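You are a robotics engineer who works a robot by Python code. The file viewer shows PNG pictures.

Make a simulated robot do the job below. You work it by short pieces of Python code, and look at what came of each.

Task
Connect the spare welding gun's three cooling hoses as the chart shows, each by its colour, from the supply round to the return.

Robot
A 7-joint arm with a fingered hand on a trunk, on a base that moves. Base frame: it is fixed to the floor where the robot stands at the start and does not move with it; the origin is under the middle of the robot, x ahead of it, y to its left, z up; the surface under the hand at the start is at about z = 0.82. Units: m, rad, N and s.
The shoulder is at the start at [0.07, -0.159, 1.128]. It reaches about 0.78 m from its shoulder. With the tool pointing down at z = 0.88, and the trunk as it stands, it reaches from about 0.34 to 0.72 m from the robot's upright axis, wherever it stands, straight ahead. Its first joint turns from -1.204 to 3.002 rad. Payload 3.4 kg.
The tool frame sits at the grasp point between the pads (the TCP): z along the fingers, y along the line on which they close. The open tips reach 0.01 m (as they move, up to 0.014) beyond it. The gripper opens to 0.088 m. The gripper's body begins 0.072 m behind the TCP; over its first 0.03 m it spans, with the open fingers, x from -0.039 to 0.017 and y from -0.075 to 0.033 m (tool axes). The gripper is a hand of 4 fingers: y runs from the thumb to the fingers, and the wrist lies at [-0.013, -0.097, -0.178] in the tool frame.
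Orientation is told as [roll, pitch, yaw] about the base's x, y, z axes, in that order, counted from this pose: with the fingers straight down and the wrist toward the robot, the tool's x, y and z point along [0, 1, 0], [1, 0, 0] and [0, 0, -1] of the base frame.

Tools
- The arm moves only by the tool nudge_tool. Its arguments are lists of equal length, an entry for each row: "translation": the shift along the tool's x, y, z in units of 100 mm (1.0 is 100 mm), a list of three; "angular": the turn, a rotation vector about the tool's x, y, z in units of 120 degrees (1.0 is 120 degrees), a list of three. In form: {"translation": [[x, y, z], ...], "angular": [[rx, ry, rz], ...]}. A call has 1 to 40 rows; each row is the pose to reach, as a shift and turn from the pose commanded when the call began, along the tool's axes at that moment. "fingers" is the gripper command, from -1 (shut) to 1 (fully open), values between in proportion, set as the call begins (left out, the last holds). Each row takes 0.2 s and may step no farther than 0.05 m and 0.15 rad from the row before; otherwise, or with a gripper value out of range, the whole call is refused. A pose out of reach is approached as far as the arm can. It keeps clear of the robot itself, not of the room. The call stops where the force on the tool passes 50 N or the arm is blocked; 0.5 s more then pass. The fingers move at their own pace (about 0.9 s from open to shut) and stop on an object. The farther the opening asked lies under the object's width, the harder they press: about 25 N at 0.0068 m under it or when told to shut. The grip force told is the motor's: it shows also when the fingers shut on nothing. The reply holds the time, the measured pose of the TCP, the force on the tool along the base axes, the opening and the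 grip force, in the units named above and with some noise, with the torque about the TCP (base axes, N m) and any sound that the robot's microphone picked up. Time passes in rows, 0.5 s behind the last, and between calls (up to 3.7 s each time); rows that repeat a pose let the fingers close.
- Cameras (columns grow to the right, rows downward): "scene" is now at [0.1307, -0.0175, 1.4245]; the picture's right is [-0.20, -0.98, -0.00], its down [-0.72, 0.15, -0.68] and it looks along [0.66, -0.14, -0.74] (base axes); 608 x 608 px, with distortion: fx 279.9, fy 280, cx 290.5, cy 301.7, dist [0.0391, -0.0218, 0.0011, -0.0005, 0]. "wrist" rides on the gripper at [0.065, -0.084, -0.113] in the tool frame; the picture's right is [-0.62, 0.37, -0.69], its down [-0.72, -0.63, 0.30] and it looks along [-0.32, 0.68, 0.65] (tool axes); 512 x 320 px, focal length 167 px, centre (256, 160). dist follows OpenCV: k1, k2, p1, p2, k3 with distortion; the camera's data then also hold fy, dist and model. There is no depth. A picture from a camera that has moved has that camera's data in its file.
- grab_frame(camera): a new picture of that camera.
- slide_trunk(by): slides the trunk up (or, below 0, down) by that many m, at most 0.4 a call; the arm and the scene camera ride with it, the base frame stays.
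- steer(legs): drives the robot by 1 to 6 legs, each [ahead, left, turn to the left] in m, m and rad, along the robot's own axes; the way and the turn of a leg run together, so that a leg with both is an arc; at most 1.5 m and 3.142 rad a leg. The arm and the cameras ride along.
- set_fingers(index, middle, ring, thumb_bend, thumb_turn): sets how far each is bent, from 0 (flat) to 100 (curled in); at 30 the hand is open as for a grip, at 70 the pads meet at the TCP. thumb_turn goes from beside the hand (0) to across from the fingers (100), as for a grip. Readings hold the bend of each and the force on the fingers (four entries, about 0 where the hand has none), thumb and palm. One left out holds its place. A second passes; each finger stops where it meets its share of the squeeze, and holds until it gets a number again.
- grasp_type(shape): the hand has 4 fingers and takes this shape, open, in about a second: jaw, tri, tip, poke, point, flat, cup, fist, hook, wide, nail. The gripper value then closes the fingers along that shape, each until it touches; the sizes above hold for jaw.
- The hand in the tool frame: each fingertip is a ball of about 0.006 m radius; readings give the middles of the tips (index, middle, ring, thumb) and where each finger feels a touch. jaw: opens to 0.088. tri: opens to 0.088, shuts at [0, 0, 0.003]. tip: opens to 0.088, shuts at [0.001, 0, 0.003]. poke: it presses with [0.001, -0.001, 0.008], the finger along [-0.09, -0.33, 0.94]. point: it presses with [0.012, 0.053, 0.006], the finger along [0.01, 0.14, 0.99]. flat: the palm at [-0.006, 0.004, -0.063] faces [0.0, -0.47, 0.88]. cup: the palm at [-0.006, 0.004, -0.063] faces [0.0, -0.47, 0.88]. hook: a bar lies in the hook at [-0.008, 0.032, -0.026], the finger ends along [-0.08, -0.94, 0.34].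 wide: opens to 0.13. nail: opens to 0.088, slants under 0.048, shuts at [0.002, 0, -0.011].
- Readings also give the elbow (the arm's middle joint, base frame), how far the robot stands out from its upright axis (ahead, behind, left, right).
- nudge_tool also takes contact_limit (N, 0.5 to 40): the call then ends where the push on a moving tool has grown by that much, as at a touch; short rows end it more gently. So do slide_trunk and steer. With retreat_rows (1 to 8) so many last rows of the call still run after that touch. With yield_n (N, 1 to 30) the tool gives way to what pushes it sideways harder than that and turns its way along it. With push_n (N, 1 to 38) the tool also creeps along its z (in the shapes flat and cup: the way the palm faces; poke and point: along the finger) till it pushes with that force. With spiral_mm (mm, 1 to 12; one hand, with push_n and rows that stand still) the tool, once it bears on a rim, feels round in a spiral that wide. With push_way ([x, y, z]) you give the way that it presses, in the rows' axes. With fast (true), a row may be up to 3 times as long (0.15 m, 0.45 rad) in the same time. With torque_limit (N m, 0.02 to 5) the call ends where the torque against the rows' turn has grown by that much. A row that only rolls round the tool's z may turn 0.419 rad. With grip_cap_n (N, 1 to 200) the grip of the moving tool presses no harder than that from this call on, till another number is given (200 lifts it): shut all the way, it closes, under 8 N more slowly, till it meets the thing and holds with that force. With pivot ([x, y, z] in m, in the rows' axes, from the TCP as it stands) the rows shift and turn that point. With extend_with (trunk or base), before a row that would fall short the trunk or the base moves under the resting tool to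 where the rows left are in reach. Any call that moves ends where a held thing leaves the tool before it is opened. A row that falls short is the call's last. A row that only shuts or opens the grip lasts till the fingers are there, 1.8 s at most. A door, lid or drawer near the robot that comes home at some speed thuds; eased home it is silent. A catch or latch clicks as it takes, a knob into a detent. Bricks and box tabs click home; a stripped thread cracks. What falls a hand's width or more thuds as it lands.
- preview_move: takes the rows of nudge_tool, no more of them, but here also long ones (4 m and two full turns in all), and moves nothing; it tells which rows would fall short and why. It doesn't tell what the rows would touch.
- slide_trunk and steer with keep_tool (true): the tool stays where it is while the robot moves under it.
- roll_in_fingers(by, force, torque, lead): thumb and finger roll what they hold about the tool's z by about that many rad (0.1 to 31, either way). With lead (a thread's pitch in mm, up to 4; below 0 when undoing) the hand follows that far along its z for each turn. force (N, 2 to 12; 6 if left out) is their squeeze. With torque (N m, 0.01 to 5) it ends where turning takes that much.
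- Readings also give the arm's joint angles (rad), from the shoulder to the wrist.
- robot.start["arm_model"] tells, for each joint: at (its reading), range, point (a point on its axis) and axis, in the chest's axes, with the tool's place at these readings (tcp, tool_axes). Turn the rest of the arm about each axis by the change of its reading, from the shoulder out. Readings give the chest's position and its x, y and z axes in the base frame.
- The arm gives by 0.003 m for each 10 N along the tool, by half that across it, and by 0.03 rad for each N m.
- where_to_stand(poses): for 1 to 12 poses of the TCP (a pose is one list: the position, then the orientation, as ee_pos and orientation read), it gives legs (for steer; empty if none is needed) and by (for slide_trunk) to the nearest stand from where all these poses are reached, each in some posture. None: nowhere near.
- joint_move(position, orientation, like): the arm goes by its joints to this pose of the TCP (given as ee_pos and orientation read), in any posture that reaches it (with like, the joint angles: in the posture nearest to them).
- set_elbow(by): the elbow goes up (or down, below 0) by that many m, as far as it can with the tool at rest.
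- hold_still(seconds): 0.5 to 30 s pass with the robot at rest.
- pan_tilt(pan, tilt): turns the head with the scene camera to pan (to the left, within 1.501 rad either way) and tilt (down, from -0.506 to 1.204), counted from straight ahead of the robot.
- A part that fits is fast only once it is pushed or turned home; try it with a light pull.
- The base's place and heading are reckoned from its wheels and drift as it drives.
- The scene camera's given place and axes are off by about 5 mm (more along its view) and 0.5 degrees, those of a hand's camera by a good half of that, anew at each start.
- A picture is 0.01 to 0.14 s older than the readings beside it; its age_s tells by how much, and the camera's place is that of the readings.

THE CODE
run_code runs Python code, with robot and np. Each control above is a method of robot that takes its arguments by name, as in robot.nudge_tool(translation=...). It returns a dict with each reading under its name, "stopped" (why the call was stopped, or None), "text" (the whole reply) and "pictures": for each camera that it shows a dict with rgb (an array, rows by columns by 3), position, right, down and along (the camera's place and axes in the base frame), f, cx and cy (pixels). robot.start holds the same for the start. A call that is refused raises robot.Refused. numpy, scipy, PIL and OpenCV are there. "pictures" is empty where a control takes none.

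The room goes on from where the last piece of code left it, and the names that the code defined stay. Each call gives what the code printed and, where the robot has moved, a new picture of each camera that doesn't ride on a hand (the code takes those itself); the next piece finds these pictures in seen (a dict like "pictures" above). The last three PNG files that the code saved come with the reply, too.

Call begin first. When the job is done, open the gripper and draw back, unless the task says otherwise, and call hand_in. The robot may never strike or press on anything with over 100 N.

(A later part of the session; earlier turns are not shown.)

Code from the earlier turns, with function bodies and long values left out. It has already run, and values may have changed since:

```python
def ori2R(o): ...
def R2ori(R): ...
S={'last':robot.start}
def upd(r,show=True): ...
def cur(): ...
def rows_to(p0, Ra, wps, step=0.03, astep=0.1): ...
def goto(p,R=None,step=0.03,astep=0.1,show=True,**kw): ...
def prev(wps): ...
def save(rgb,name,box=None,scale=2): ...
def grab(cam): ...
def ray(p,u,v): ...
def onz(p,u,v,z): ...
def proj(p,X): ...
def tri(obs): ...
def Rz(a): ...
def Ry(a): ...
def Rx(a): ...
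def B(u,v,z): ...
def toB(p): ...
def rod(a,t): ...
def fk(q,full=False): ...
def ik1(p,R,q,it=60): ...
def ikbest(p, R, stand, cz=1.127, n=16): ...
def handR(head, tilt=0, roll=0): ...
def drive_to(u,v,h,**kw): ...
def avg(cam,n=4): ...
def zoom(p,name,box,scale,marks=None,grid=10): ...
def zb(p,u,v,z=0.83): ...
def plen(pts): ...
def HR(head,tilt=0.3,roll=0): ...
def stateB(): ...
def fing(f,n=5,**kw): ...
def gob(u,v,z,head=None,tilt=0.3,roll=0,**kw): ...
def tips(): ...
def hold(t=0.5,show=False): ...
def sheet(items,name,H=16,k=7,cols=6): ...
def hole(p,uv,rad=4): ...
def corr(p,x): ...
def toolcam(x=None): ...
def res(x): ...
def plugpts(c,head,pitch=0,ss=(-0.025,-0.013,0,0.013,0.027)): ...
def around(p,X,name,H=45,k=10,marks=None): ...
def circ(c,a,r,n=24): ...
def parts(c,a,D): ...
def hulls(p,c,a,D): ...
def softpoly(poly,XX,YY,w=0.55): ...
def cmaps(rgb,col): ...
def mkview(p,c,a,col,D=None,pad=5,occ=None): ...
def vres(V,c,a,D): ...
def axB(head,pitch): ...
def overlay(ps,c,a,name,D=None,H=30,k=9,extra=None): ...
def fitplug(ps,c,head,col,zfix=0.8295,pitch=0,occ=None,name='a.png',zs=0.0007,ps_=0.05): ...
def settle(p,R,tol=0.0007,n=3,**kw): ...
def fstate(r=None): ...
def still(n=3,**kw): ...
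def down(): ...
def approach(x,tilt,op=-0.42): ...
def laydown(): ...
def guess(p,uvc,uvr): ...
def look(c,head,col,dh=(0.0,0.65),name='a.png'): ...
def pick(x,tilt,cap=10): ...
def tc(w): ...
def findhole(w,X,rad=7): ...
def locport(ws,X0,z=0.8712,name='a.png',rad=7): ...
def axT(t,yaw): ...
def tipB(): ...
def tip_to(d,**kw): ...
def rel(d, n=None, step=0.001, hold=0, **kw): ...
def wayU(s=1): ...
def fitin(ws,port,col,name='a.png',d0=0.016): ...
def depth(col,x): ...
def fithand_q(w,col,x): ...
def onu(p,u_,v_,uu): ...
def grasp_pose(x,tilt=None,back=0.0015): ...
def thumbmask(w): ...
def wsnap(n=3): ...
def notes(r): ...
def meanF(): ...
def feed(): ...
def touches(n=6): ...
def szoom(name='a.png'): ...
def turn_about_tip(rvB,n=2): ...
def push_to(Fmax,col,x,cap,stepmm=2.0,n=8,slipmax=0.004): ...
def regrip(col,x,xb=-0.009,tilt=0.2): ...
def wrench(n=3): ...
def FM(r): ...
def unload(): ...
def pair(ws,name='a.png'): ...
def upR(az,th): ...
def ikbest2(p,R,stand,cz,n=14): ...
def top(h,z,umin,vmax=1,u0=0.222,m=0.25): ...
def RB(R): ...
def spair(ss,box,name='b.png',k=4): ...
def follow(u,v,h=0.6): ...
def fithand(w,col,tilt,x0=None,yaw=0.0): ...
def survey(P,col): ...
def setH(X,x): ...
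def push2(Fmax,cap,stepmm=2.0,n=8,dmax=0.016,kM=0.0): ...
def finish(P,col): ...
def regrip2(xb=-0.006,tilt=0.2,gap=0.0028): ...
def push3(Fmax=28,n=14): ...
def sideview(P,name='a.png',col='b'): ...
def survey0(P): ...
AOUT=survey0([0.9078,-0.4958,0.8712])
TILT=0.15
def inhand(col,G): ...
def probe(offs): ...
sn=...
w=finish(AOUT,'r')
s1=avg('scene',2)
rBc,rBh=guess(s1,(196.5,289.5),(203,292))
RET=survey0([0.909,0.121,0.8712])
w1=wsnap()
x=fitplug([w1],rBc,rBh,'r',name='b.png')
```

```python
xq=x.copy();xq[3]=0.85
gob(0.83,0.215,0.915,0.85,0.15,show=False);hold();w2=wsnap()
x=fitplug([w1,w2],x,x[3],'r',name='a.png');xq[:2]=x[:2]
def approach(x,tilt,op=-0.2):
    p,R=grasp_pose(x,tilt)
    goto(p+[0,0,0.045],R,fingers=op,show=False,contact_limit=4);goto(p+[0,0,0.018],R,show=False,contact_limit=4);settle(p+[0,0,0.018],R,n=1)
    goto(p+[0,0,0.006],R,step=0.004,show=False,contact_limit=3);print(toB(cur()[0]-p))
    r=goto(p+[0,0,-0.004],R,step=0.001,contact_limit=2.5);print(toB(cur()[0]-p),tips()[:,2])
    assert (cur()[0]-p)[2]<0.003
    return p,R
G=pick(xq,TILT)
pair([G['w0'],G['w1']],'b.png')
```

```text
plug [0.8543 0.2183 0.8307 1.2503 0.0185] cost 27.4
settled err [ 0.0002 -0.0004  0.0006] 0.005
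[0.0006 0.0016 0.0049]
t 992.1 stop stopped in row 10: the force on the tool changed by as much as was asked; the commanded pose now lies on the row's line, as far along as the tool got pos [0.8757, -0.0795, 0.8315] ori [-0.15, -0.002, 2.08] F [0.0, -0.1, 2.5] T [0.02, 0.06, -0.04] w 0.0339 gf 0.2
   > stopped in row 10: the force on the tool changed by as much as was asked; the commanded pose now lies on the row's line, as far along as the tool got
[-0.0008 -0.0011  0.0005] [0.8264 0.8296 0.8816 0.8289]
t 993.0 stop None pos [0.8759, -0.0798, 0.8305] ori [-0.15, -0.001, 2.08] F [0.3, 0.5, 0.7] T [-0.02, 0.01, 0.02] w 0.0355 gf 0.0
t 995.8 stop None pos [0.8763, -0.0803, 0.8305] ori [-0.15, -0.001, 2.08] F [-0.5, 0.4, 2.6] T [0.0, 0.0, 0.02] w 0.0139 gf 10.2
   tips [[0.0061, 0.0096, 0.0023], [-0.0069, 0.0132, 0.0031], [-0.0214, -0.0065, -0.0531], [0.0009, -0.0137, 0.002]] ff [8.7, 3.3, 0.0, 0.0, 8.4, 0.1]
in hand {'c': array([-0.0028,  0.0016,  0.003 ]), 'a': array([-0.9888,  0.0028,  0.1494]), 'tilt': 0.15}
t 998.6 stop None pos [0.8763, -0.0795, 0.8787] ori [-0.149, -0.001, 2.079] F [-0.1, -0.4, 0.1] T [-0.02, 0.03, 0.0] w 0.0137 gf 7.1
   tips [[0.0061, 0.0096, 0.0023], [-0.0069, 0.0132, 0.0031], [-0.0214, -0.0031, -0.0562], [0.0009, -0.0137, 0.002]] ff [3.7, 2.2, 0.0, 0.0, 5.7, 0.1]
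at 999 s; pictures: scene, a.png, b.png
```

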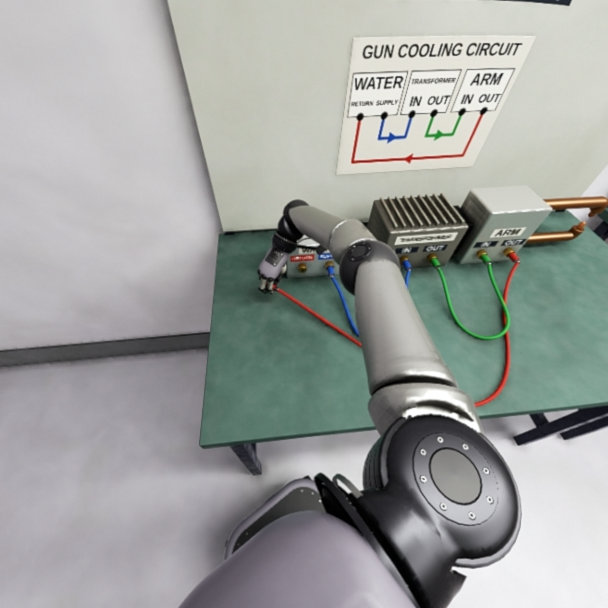

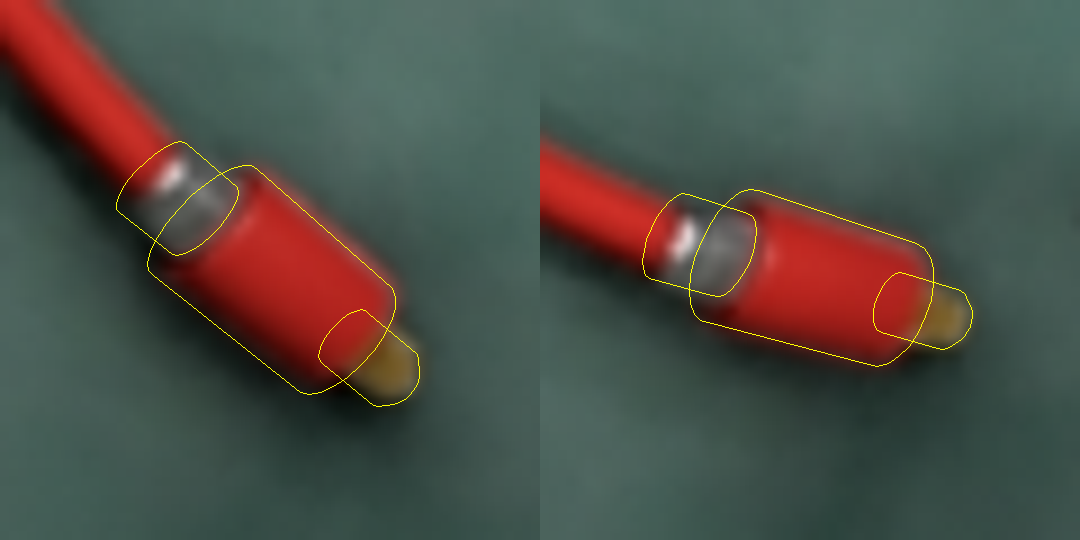

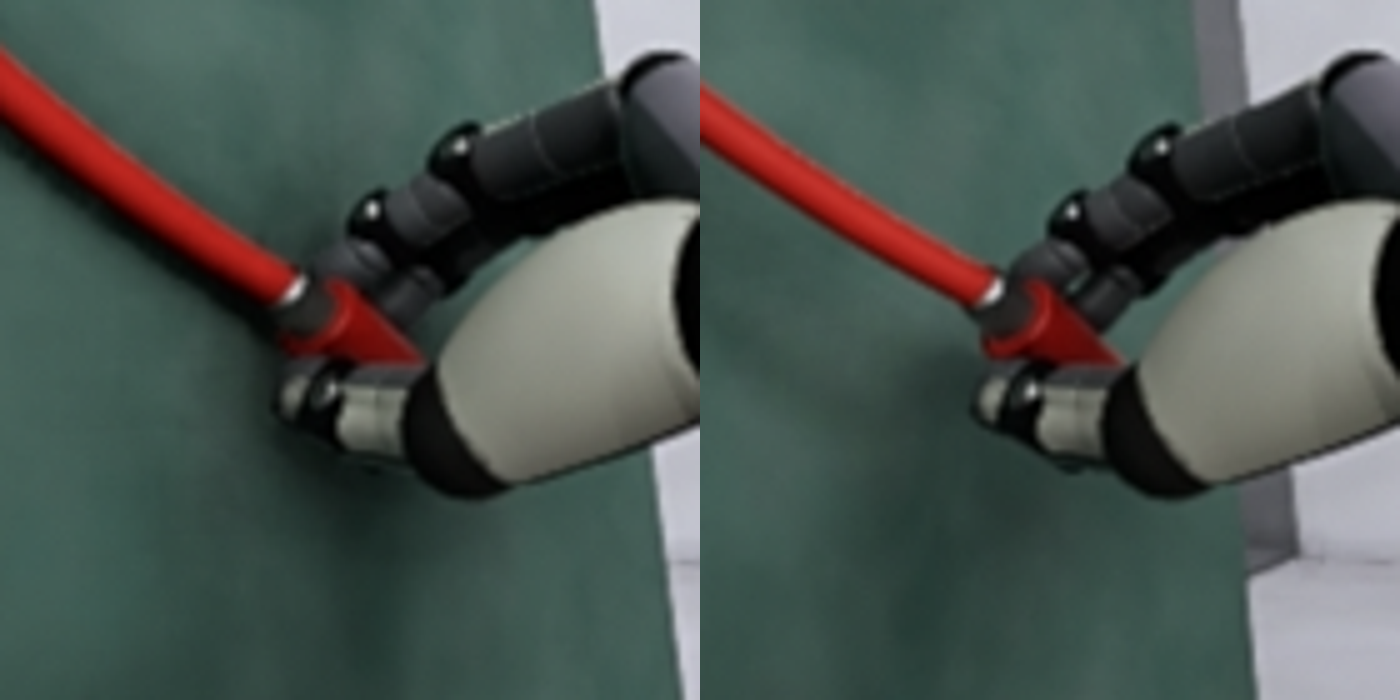

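```python
r=fing(-1,n=3,grip_cap_n=10);fstate()
r=gob(0.76,0.30,0.865,0.95,TILT,step=0.006,astep=0.04);fstate()
if not r['stopped']:
    r=gob(0.70,0.39,0.86,1.1,TILT,step=0.006,astep=0.04);fstate()
if not r['stopped']:
    r=gob(0.76,0.28,0.86,0.6,TILT,step=0.006,astep=0.04);fstate()
if not r['stopped']:
    laydown()
    gob(0.735,0.27,0.92,0.8,0.2,show=False);hold();w1=wsnap(2);save(w1['rgb'],'a.png')
```

```text
t 999.2 stop None pos [0.8766, -0.0793, 0.8788] ori [-0.149, -0.001, 2.079] F [-0.2, 0.5, 0.1] T [-0.01, 0.0, -0.02] w 0.0137 gf 7.4
   tips [[0.0061, 0.0096, 0.0023], [-0.0069, 0.0132, 0.0031], [-0.0214, -0.0031, -0.0562], [0.0009, -0.0137, 0.002]] ff [3.8, 2.0, 0.1, 0.0, 5.8, 0.0]
t 1004.1 stop None pos [0.816, 0.0291, 0.8637] ori [-0.146, 0.001, 2.18] F [0.1, -0.3, -0.6] T [0.02, -0.01, 0.0] w 0.0136 gf 7.0
   B [0.7602 0.298  0.8637]
   tips [[0.0061, 0.0096, 0.0023], [-0.0069, 0.0132, 0.0031], [-0.0214, -0.0031, -0.0562], [0.0009, -0.0137, 0.002]] ff [3.9, 2.0, 0.0, 0.0, 5.7, 0.0]
t 1008.5 stop None pos [0.7888, 0.1366, 0.8604] ori [-0.152, -0.002, 2.334] F [0.0, 0.4, -1.4] T [0.01, 0.0, 0.01] w 0.0136 gf 6.9
   B [0.6989 0.3904 0.8604]
   tips [[0.0061, 0.0096, 0.0023], [-0.0069, 0.0132, 0.0031], [-0.0214, -0.0031, -0.0562], [0.0009, -0.0137, 0.002]] ff [3.9, 1.9, 0.0, 0.0, 5.7, 0.0]
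t 1013.4 stop None pos [0.811, 0.0123, 0.8603] ori [-0.153, -0.002, 1.837] F [-0.4, 0.0, -1.0] T [-0.01, -0.02, 0.01] w 0.0136 gf 7.5
   B [0.761  0.2805 0.8603]
   tips [[0.0061, 0.0096, 0.0023], [-0.0069, 0.0132, 0.0031], [-0.0214, -0.0031, -0.0562], [0.0009, -0.0137, 0.002]] ff [3.9, 1.8, 0.0, 0.1, 5.7, 0.1]
t 1016.7 stop stopped in row 7: the force on the tool changed by as much as was asked; the commanded pose now lies on the row's line, as far along as the tool got pos [0.8104, 0.0134, 0.8317] ori [-0.153, -0.002, 1.837] F [1.5, -0.2, 0.7] T [0.02, 0.03, -0.03] w 0.0136 gf 7.0
   > stopped in row 7: the force on the tool changed by as much as was asked; the commanded pose now lies on the row's line, as far along as the tool got
t 1018.5 stop None pos [0.8104, 0.0133, 0.8319] ori [-0.153, -0.002, 1.837] F [1.1, -0.2, 0.2] T [-0.04, 0.0, -0.01] w 0.0224 gf 0.0
t 1020.2 stop None pos [0.8098, 0.0128, 0.8983] ori [-0.154, -0.002, 1.833] F [0.0, 0.5, -0.2] T [-0.03, -0.05, 0.02] w 0.025 gf 0.0
at 1022 s; pictures: scene, a.png
```

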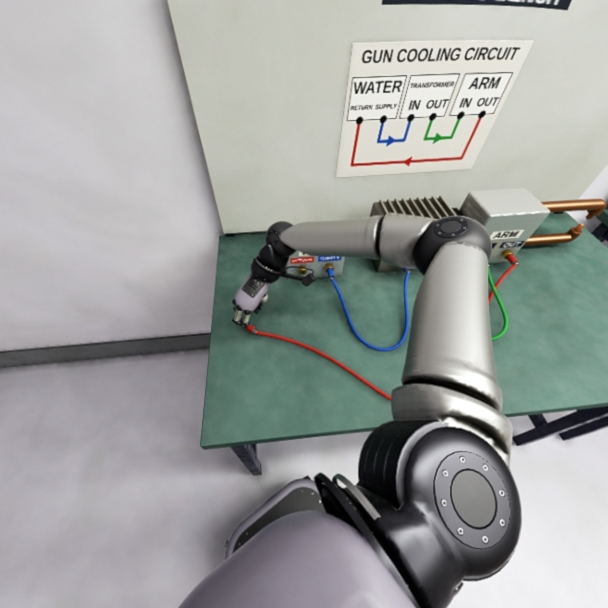

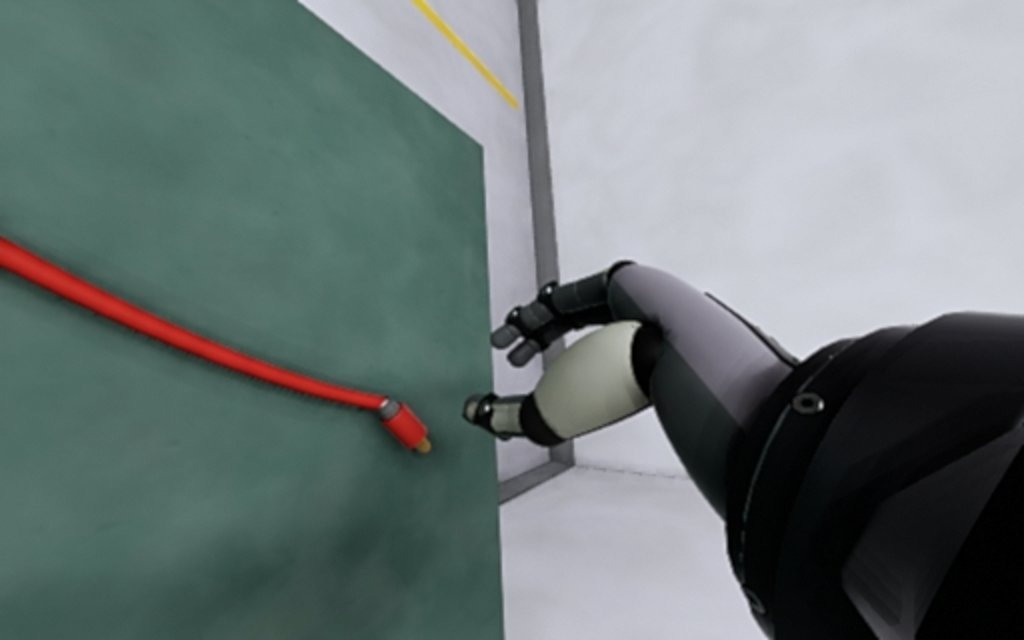

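```python
c,h=guess(w1,(203,212.5),(194.5,203));x=fitplug([w1],c,h,'r',name=None)
xrB,ws=look(x,x[3],'r',dh=(0.5,0.0))
_ap=approach
def approach(x,tilt,op=-0.42): return _ap(x,tilt,op)
G=pick(xrB,TILT)
ss=[]
for q in [(0.82,0.22,0.885,0.4),(0.852,0.13,0.885,0.0)]:
    r=gob(*q,TILT,step=0.006,astep=0.04);fstate()
    if r['stopped']:break
hold();xh=inhand('r',G)
```

```text
plug [0.7653 0.2818 0.8295 0.8367 0.0194] cost 15.7
plug [0.7652 0.2818 0.8301 0.8063 0.0318] cost 40.9
settled err [-0.0006 -0.0002  0.    ] 0.005
[-0.0013 -0.0005  0.0063]
t 1034.0 stop stopped in row 10: the force on the tool changed by as much as was asked; the commanded pose now lies on the row's line, as far along as the tool got pos [0.8141, 0.0109, 0.8324] ori [-0.151, -0.006, 2.039] F [0.5, 0.3, 0.9] T [0.05, 0.01, 0.01] w 0.0253 gf 0.1
   > stopped in row 10: the force on the tool changed by as much as was asked; the commanded pose now lies on the row's line, as far along as the tool got
[0.0002 0.0002 0.0014] [0.8285 0.8302 0.8828 0.8293]
t 1035.2 stop None pos [0.8143, 0.0104, 0.8306] ori [-0.152, -0.001, 2.04] F [-0.2, -0.2, 4.1] T [0.09, 0.1, 0.05] w 0.0251 gf 0.1
t 1037.3 stop None pos [0.8138, 0.0125, 0.8308] ori [-0.152, -0.003, 2.04] F [0.9, 0.6, 2.5] T [0.05, 0.02, 0.0] w 0.0134 gf 10.2
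   tips [[0.0081, 0.0116, 0.0027], [-0.0078, 0.0128, 0.0032], [-0.0209, -0.0051, -0.0534], [-0.001, -0.0121, 0.002]] ff [7.5, 4.4, 0.1, 0.0, 10.0, 0.0]
in hand {'c': array([-0.0008, -0.001 ,  0.0029]), 'a': array([-0.9885, -0.001 ,  0.1514]), 'tilt': 0.15}
t 1040.4 stop None pos [0.8149, 0.0113, 0.8773] ori [-0.142, 0.006, 2.038] F [0.7, 0.6, 0.5] T [-0.01, 0.03, 0.02] w 0.0117 gf 9.9
   tips [[0.0081, 0.0116, 0.0027], [-0.0083, 0.0123, 0.0028], [-0.0211, -0.0042, -0.055], [0.0007, -0.0118, 0.0028]] ff [5.1, 4.2, 0.0, 0.0, 9.3, 0.0]
t 1043.6 stop None pos [0.8477, -0.0652, 0.8845] ori [-0.152, -0.002, 1.635] F [1.1, 0.1, -0.3] T [-0.01, -0.01, -0.04] w 0.0126 gf 10.1
   B [0.8214 0.2196 0.8845]
   tips [[0.0081, 0.0116, 0.0027], [-0.0065, 0.0115, 0.003], [-0.0211, -0.0042, -0.055], [0.0008, -0.0116, 0.0027]] ff [4.7, 4.8, 0.1, 0.0, 9.5, 0.0]
t 1047.4 stop None pos [0.8451, -0.1585, 0.8859] ori [-0.149, -0.006, 1.228] F [-0.4, 1.0, -0.1] T [-0.01, 0.01, 0.01] w 0.0125 gf 9.7
   B [0.8498 0.1307 0.8859]
   tips [[0.0066, 0.012, 0.0033], [-0.0065, 0.0115, 0.003], [-0.0211, -0.0042, -0.055], [0.0008, -0.0116, 0.0027]] ff [4.6, 4.9, 0.1, 0.0, 9.4, 0.0]
touch [[0.0071, 0.0082, 0.0029], [-0.0069, 0.0079, 0.003], [-0.0001, -0.0082, 0.003]] yaw -0.024 pitch 0.009
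hand fit [-0.0024 -0.0001  0.003   0.02   -0.0156] tip [-0.0274 -0.0005  0.0035] cost 15.3
yc -0.0001 grasp z 0.0029 final [-0.0024 -0.0001  0.003   0.02   -0.0156]
at 1053 s; pictures: scene, a.png, b.png
```

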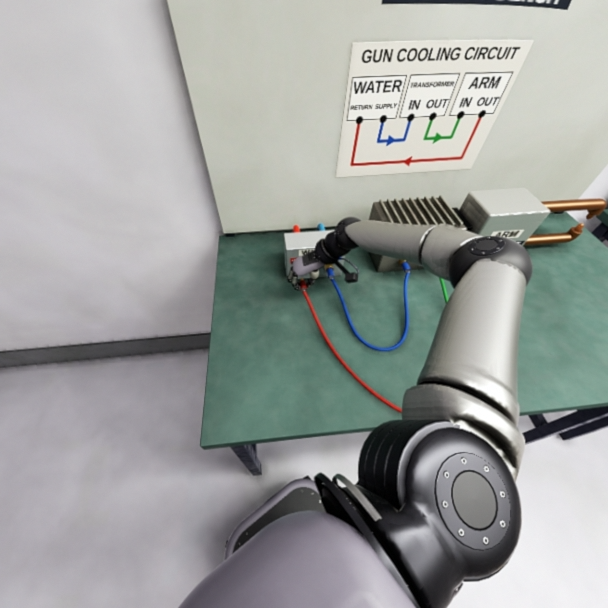

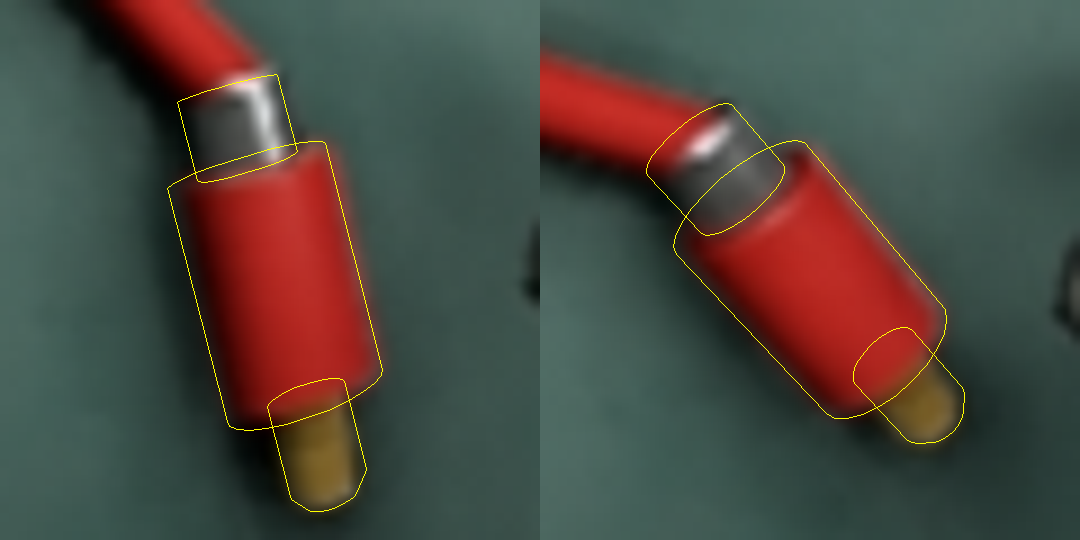

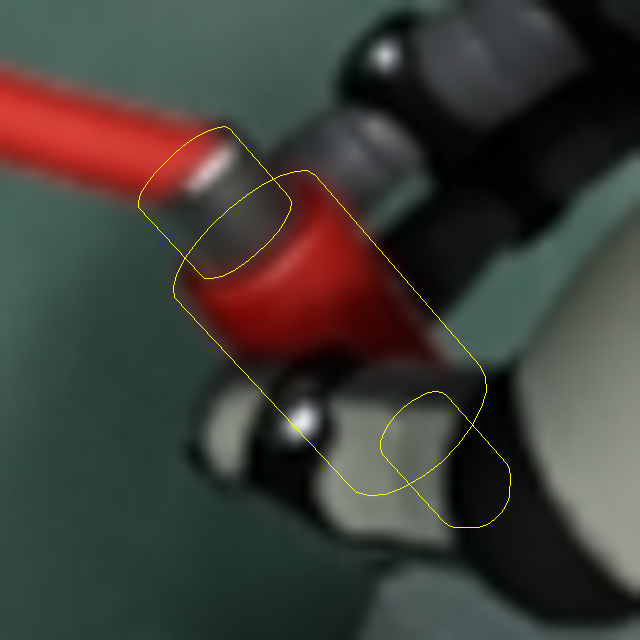

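```python
import inspect
xh=np.array([-0.002,-0.0001,0.003,0.13,-0.015])
setH(RET,xh); tip_to([-0.016,0,0],step=0.005); tip_to([-0.006,0,0],step=0.004)
w0=wsnap()
ok=probe([(0,0)]);print(ok)
w1=wsnap();pair([w0,w1])
```

```text
tip [-15.7   0.2  -0.6] F [-0.8  0.1 -1.2] ff [4.3, 5.3, 0.0, 0.1, 9.5, 0.0] stop False
  tip [-6.7 -1.2 -0.1] F [ 1.2 -0.9 -1. ] ff [4.3, 5.3, 0.0, 0.0, 9.6, 0.0] stop False
  tip [-6.5 -0.8 -0.3] F [ 0.4 -0.3  0.1] ff [4.3, 5.1, 0.0, 0.1, 9.5, 0.0] w 0.0117
   > stopped in row 15: the force on the tool changed by as much as was asked; the commanded pose now lies on the row's line, as far along as the tool got
  tip [3.5 1.6 0.5] F [-1.7 -0.3  0.1] ff [4.6, 5.0, 0.0, 0.1, 9.1, 0.1] w 0.0117
   mean F [-1.6  0.1 -0.2] depth 3.6
   > stopped in row 10: the force on the tool changed by as much as was asked; the commanded pose now lies on the row's line, as far along as the tool got
  tip [9.5 1.4 1.2] F [-6.6  0.7 -0.4] ff [4.7, 5.6, 0.1, 0.0, 10.2, 0.1] w 0.012
   2nd mean F [-5.5  0.7 -0.7] depth 9.5
True
at 1063 s; pictures: scene, a.png
```

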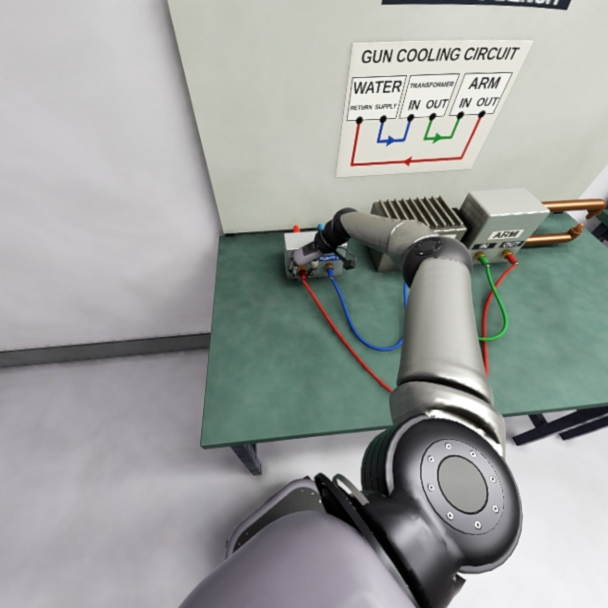

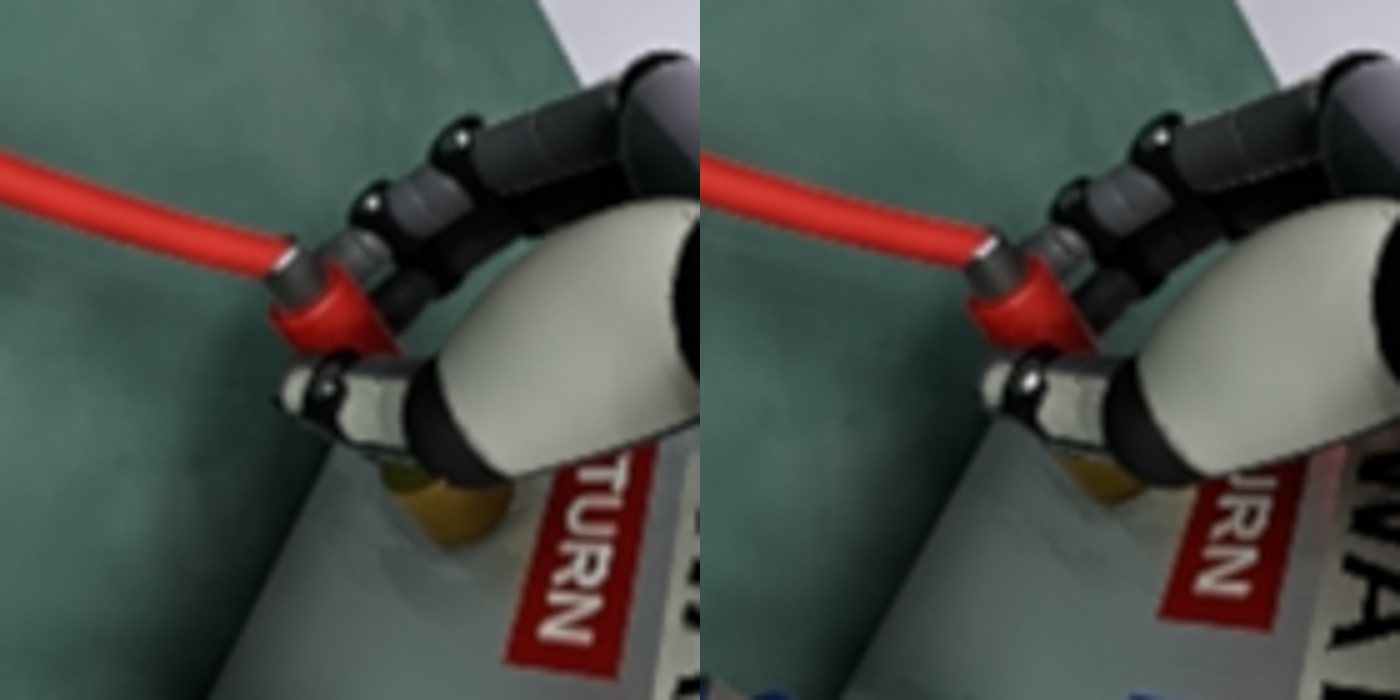

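```python
s=push2(12,19,dmax=0.0125);print(s)
if not s: s=push2(17,25,stepmm=2,n=3,dmax=0.0155);print(s)
w1=wsnap();pair([w0,w1])
```

```text
M [ 0.04 -0.04  0.02]
  tip [9.5 1.  1.4] F [-7.5  0.5 -0.3] ff [8.4, 8.5, 0.0, 0.1, 17.0, 0.0] w 0.0105
     M [0.03 0.   0.01]
  tip [8.9 0.3 2. ] F [-10.3   0.1  -0.3] ff [8.4, 8.7, 0.0, 0.1, 17.1, 0.0] w 0.0106
     M [ 0.02 -0.03  0.  ]
  tip [9.7 0.7 0.2] F [-12.9   1.   -0.1] ff [8.6, 8.2, 0.0, 0.0, 17.9, 0.0] w 0.0106
     M [-0.02 -0.04  0.03]
False
     M [-0.02 -0.04  0.03]
  tip [11.6 -0.4  0.8] F [-14.1  -1.4  -0.1] ff [12.2, 10.5, 0.1, 0.2, 24.8, 0.1] w 0.0098
     M [ 0.01 -0.05  0.01]
   > heard: snap
  tip [14.2 -0.6  0.6] F [-13.1  -0.4   0.5] ff [13.0, 10.6, 0.1, 0.0, 23.9, 0.1] w 0.0104
     M [ 0.   -0.01  0.03]
True
at 1069 s; pictures: scene, a.png
```

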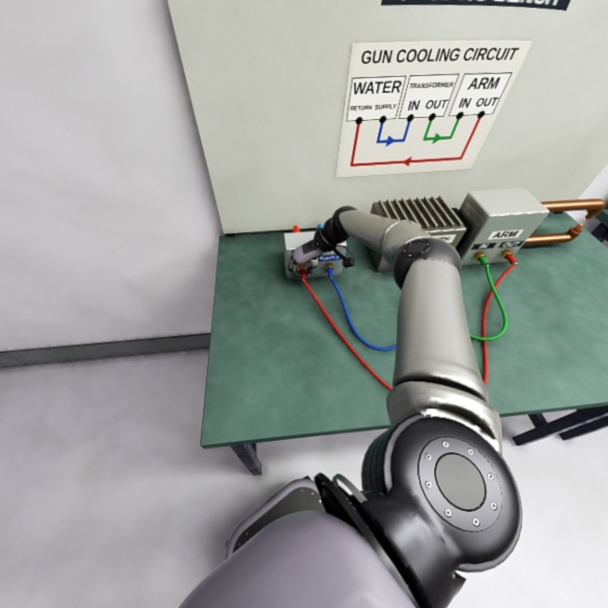

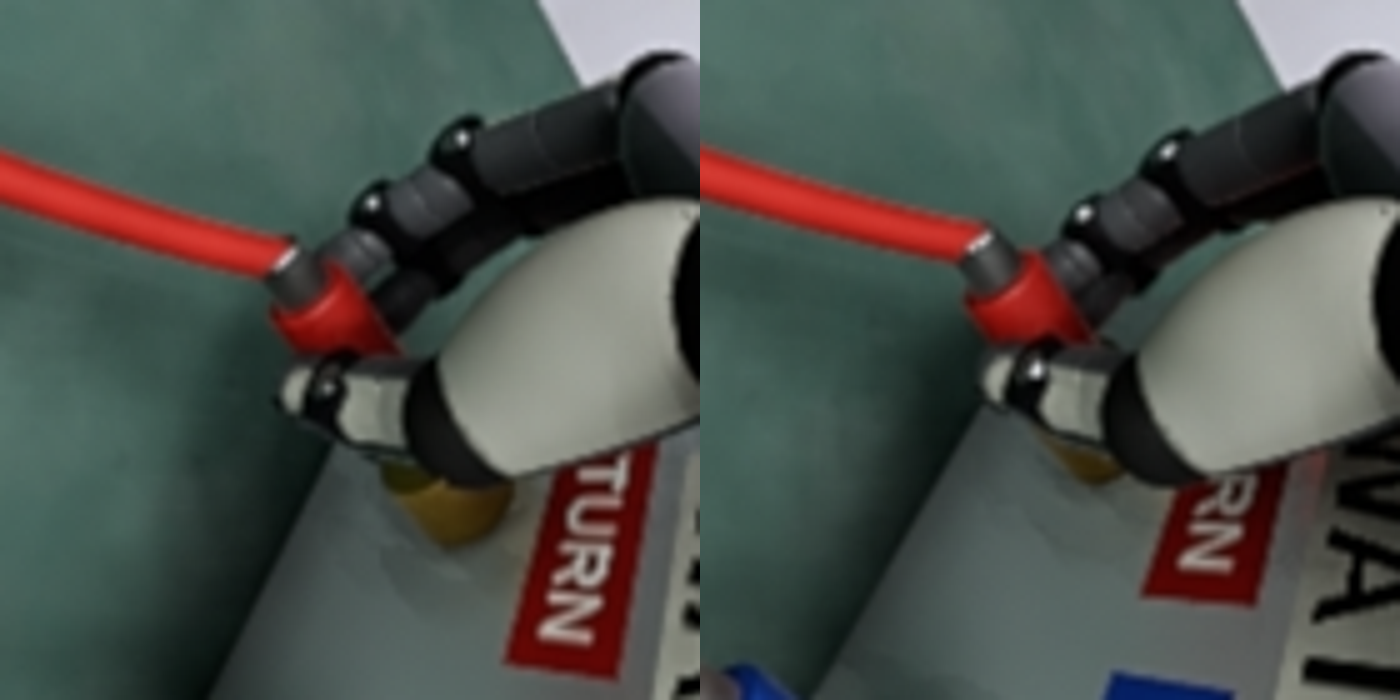

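```python
w3=finish(RET,'r')
```

```text
tip [11.5  0.4 -0.1] F [-7.8  0.1 -1.5] ff [11.5, 18.3, 0.0, 0.0, 25.3, 0.1] w 0.0109
  tip [10.8  0.9 -0.2] F [-2.3  1.5 -0.3] ff [11.2, 16.2, 0.0, 0.0, 25.2, 0.0] w 0.0109
  tip [10.3  0.5  0.1] F [ 4.4 -2.2 -0.2] ff [5.8, 6.4, 0.1, 0.0, 14.2, 0.0] w 0.0106
  tip [10.5  0.3  0.2] F [ 2.5 -2.7 -0.9] ff [5.3, 6.9, 0.1, 0.1, 14.1, 0.1] w 0.0102
t 1074.7 stop None pos [0.888, -0.1811, 0.874] ori [-0.124, -0.005, 1.239] F [-1.7, -0.1, -0.2] T [-0.01, 0.01, 0.01] w 0.0246 gf 0.0
  tip [-8.7  0.4 45. ] F [ 0.  -0.3  0.8] ff [0.0, 0.0, 0.0, 0.0, 0.0, 0.0] w 0.0246
seated plug [0.9032 0.123  0.8714 0.007  0.0843] barrel centre to mouth mm 11.5
at 1080 s; pictures: scene, a.png
```

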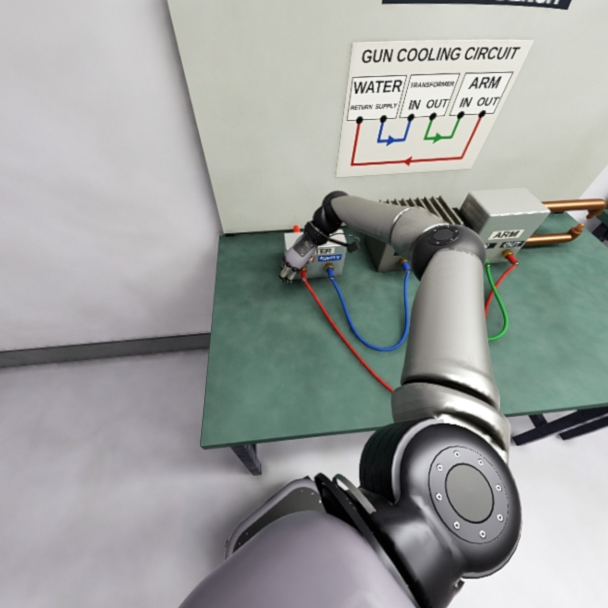

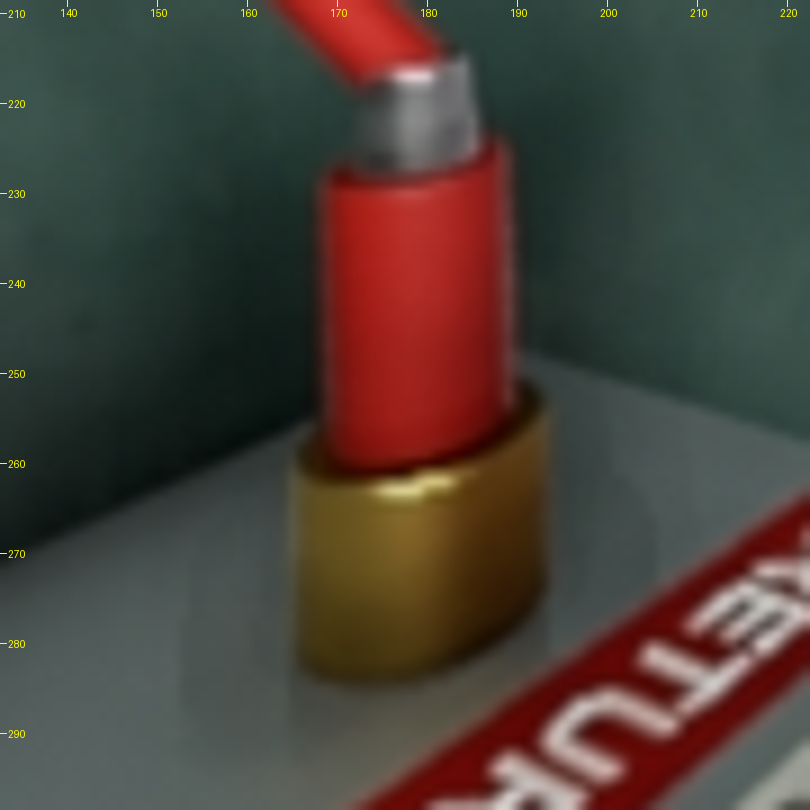

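```python
gob(0.80,0.13,0.98,0.3,0.28)
gob(0.70,0.05,1.02,0.2,0.25)
w=wsnap(2);save(w['rgb'] if isinstance(w,dict) else w,'b.png') if False else None
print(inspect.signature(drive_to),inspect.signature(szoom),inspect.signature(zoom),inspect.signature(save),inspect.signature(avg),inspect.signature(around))
print(S['last']['text'])
```

```text
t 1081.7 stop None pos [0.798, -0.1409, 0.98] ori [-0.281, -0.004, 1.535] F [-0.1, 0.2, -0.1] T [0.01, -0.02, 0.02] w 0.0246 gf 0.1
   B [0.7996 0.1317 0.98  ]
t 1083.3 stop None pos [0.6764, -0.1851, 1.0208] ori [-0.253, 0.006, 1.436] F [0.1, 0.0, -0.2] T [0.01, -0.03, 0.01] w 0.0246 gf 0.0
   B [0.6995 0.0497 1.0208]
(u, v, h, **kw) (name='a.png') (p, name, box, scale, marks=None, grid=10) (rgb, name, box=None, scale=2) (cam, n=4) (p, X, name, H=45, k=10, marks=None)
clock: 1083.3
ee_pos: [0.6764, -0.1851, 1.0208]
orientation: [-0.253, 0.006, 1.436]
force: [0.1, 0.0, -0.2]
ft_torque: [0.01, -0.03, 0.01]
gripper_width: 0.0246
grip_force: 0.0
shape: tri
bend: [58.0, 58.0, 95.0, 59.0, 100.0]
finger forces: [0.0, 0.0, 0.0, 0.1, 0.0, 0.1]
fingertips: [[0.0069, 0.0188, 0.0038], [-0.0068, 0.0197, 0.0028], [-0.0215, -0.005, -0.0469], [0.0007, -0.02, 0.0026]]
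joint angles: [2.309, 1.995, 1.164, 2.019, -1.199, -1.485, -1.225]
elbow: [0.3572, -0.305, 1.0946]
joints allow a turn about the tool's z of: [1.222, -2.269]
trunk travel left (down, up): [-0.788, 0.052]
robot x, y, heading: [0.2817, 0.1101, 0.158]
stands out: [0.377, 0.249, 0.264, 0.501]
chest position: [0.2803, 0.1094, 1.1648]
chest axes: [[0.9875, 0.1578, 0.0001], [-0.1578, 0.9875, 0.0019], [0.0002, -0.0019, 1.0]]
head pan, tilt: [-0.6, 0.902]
at 1083 s; pictures: scene
```

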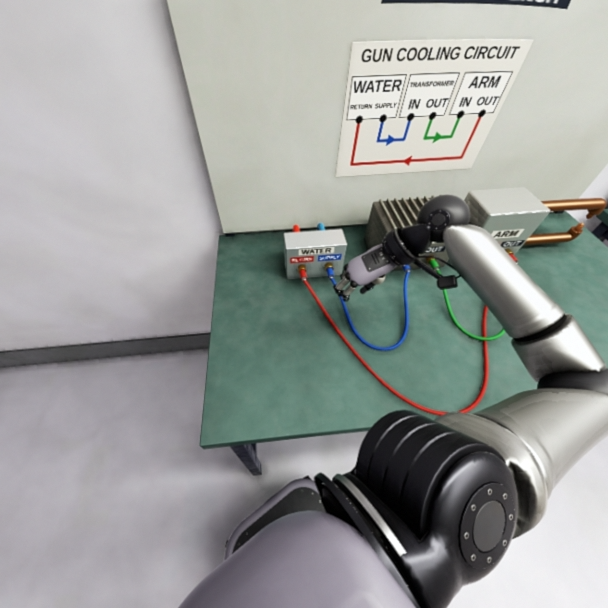

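```python
gob(0.76,0.08,0.99,0.3,0.3,show=False)
gob(0.85,0.075,0.945,0.6,0.32,show=False);hold();wa=wsnap()
save(wa['rgb'],'a.png',scale=2)
gob(0.76,0.03,0.99,0.4,0.3,show=False)
gob(0.76,-0.17,0.99,0.3,0.3,show=False)
r=gob(0.80,-0.17,0.96,0.3,0.32);hold();wb=wsnap()
save(wb['rgb'],'b.png',scale=2)
```

```text
t 1091.5 stop None pos [0.6986, -0.4268, 0.9616] ori [-0.32, -0.003, 1.532] F [-0.1, 0.1, 0.5] T [0.04, 0.01, -0.01] w 0.0246 gf 0.1
   B [ 0.8006 -0.171   0.9616]
at 1092 s; pictures: scene, a.png, b.png
```

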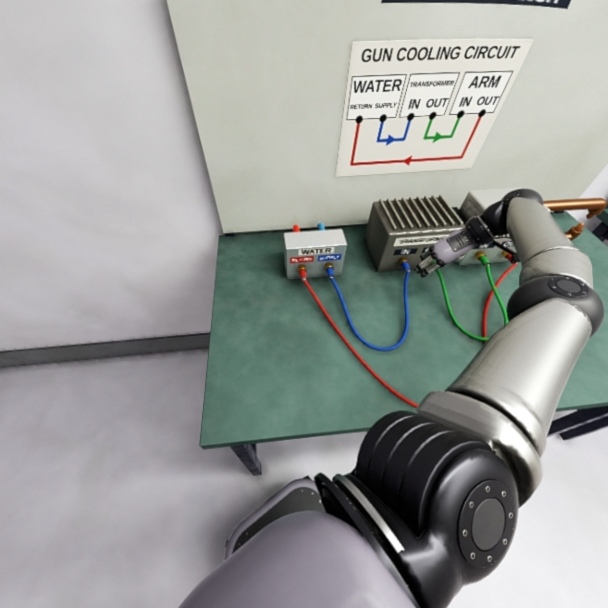

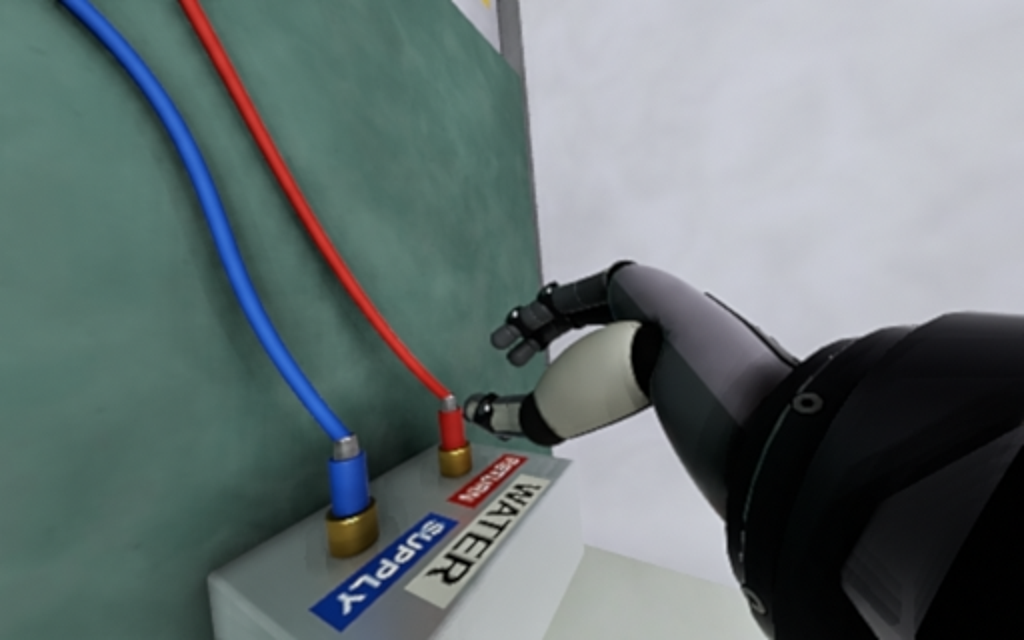

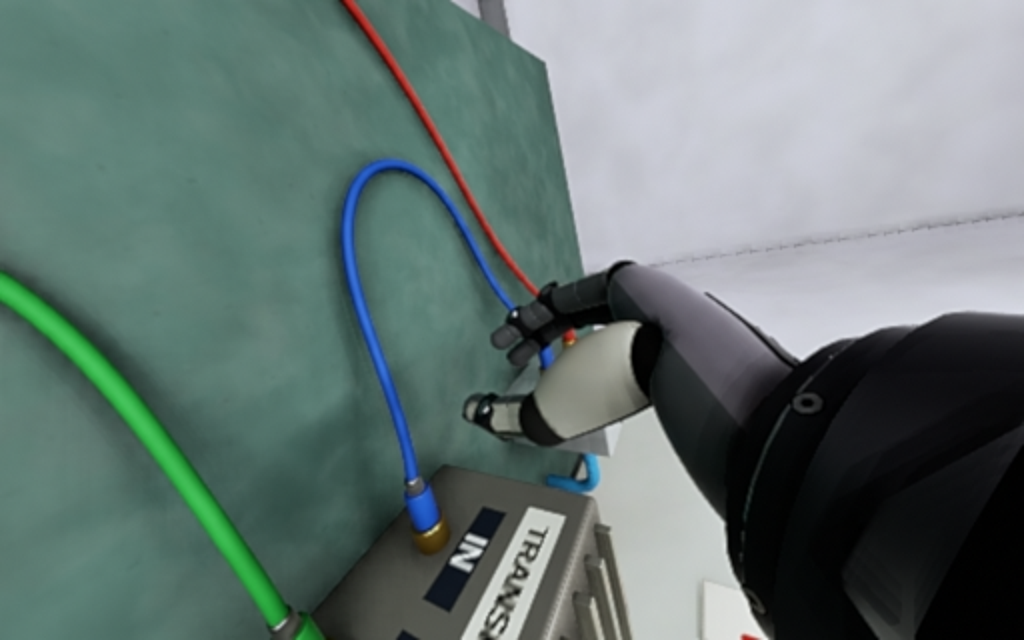

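```python
gob(0.72,-0.05,1.02,0.3,0.28,show=False)
r=drive_to(0.19,-0.13,0.496)
print(S['last']['text'])
print(toB(cur()[0]))
```

```text
t 1096.0 stop None pos [0.5153, -0.5803, 1.0196] ori [-0.278, -0.001, 1.534] F [0.5, 0.4, -0.4] T [0.02, 0.01, 0.01] w 0.0246 gf 0.0
stand [ 0.186 -0.132] 0.499
clock: 1096.0
ee_pos: [0.5153, -0.5803, 1.0196]
orientation: [-0.278, -0.001, 1.534]
force: [0.5, 0.4, -0.4]
ft_torque: [0.02, 0.01, 0.01]
gripper_width: 0.0246
grip_force: 0.0
shape: tri
bend: [58.0, 58.0, 95.0, 59.0, 100.0]
finger forces: [0.0, 0.0, 0.0, 0.0, 0.0, 0.1]
fingertips: [[0.0069, 0.0188, 0.0038], [-0.0068, 0.0197, 0.0028], [-0.0215, -0.005, -0.0469], [0.0007, -0.02, 0.0026]]
joint angles: [2.402, 2.025, 1.196, 1.688, -1.187, -1.761, -1.588]
elbow: [0.2135, -0.5996, 1.0842]
trunk travel left (down, up): [-0.787, 0.053]
robot x, y, heading: [0.1312, -0.1862, 0.161]
stands out: [0.344, 0.259, 0.258, 0.593]
chest position: [0.1361, -0.1859, 1.1643]
chest axes: [[0.9876, 0.1572, -0.0007], [-0.1572, 0.9876, 0.0007], [0.0008, -0.0006, 1.0]]
head pan, tilt: [-0.6, 0.902]
[ 0.6786 -0.3766  1.0196]
at 1096 s; pictures: scene
```

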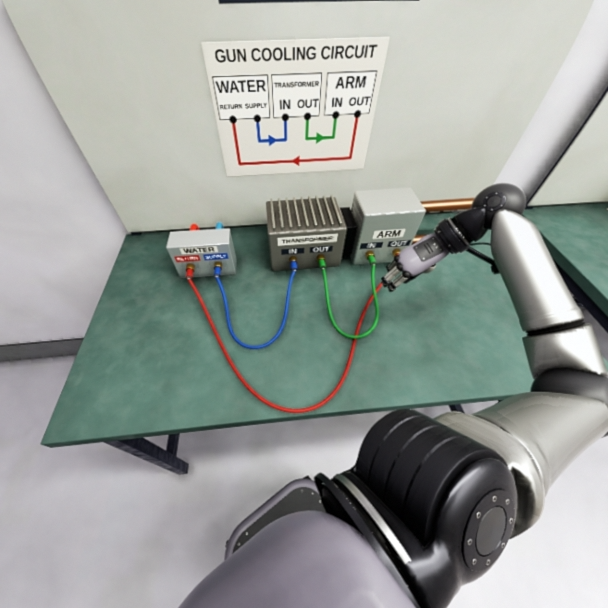

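```python
gob(0.76,-0.24,0.99,0.3,0.3,show=False)
gob(0.84,-0.23,0.95,0.55,0.32,show=False);hold();wa=wsnap()
save(wa['rgb'],'a.png',scale=2)
gob(0.76,-0.25,0.99,0.3,0.3,show=False)
gob(0.76,-0.46,0.99,0.3,0.3,show=False)
r=gob(0.83,-0.465,0.955,0.5,0.32);hold();wb=wsnap()
save(wb['rgb'],'b.png',scale=2)
```

```text
t 1105.8 stop None pos [0.5995, -0.7009, 0.9708] ori [-0.311, 0.006, 1.641] F [0.4, 0.5, -0.2] T [0.01, 0.0, 0.0] w 0.0246 gf 0.0
   > out of reach, approached as far as the arm can: row 2 (row 2: the arm is stretched; short by 0.011 m and 0.035 rad)
   B [ 0.798  -0.4624  0.9708]
at 1106 s; pictures: scene, a.png, b.png
```

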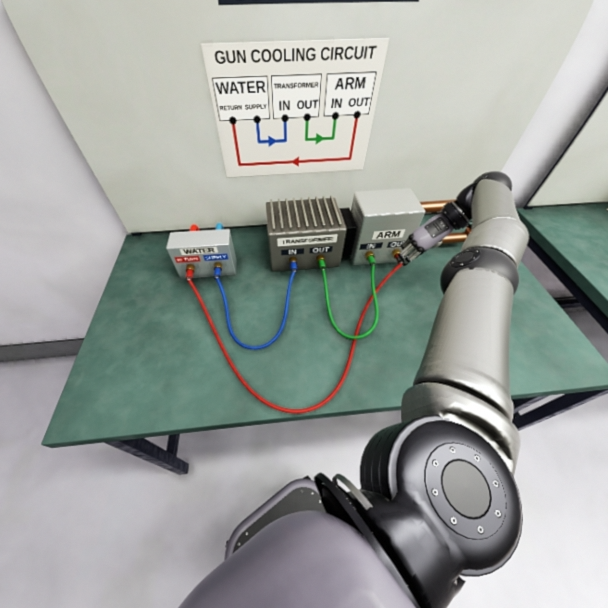

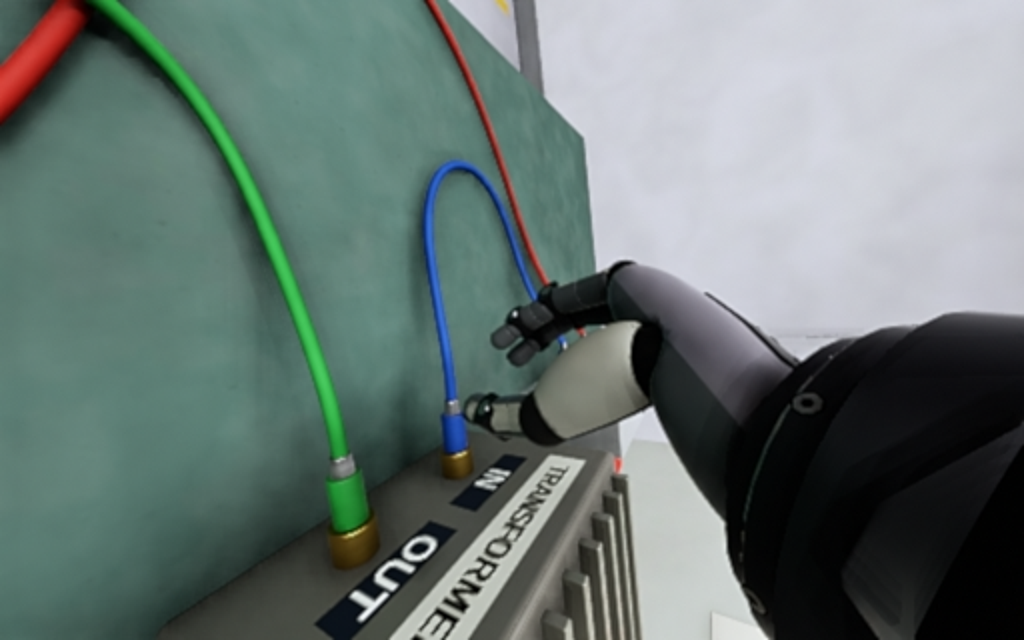

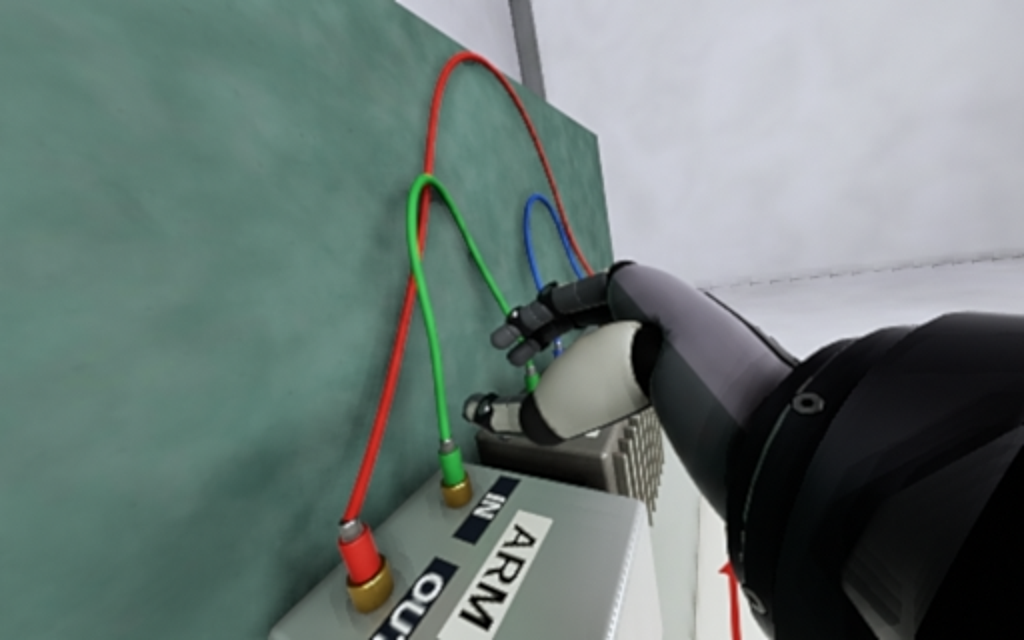

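```python
gob(0.72,-0.46,1.02,0.25,0.25,show=False)
gob(0.60,-0.55,1.05,0.1,0.2)
r=fing(1.0,n=6)
p0=avg('scene')
hold(5)
p1=avg('scene')
save(p1['rgb'],'a.png',box=(130,170,470,450),scale=3)
d=np.abs(p0['rgb'].astype(float)-p1['rgb'].astype(float)).max(2)[180:440,140:420]
print(d.max(),(d>40).sum())
print(S['last']['text'])
```

```text
t 1110.5 stop None pos [0.3835, -0.7191, 1.0495] ori [-0.197, 0.005, 1.335] F [0.2, -0.1, 0.3] T [0.0, 0.02, 0.0] w 0.0246 gf 0.1
   B [ 0.6003 -0.5512  1.0495]
t 1112.7 stop None pos [0.3834, -0.7189, 1.0492] ori [-0.199, 0.005, 1.335] F [0.0, -0.5, 0.5] T [-0.01, 0.0, -0.01] w 0.0867 gf 0.1
11.0 0
clock: 1117.7
ee_pos: [0.3834, -0.7189, 1.0492]
orientation: [-0.199, 0.005, 1.335]
force: [0.5, 1.1, 0.0]
mean force: [0.08, 0.02, 0.07]
ft_torque: [-0.01, -0.03, 0.02]
gripper_width: 0.0867
grip_force: 0.0
shape: tri
bend: [31.0, 30.0, 95.0, 30.0, 97.0]
finger forces: [0.1, 0.0, 0.1, 0.1, 0.1, 0.0]
fingertips: [[0.0075, 0.0485, 0.0032], [-0.0071, 0.05, 0.0039], [-0.0215, -0.005, -0.0469], [0.0004, -0.05, 0.0018]]
joint angles: [1.777, 2.129, 1.759, 1.295, -1.077, -1.958, -1.871]
elbow: [0.1448, -0.6007, 1.1453]
trunk travel left (down, up): [-0.789, 0.051]
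robot x, y, heading: [0.131, -0.1863, 0.161]
stands out: [0.256, 0.259, 0.258, 0.707]
chest position: [0.1341, -0.1872, 1.1633]
chest axes: [[0.9876, 0.1571, 0.0007], [-0.1571, 0.9876, 0.0022], [-0.0004, -0.0023, 1.0]]
head pan, tilt: [-0.6, 0.902]
at 1118 s; pictures: scene, a.png
```

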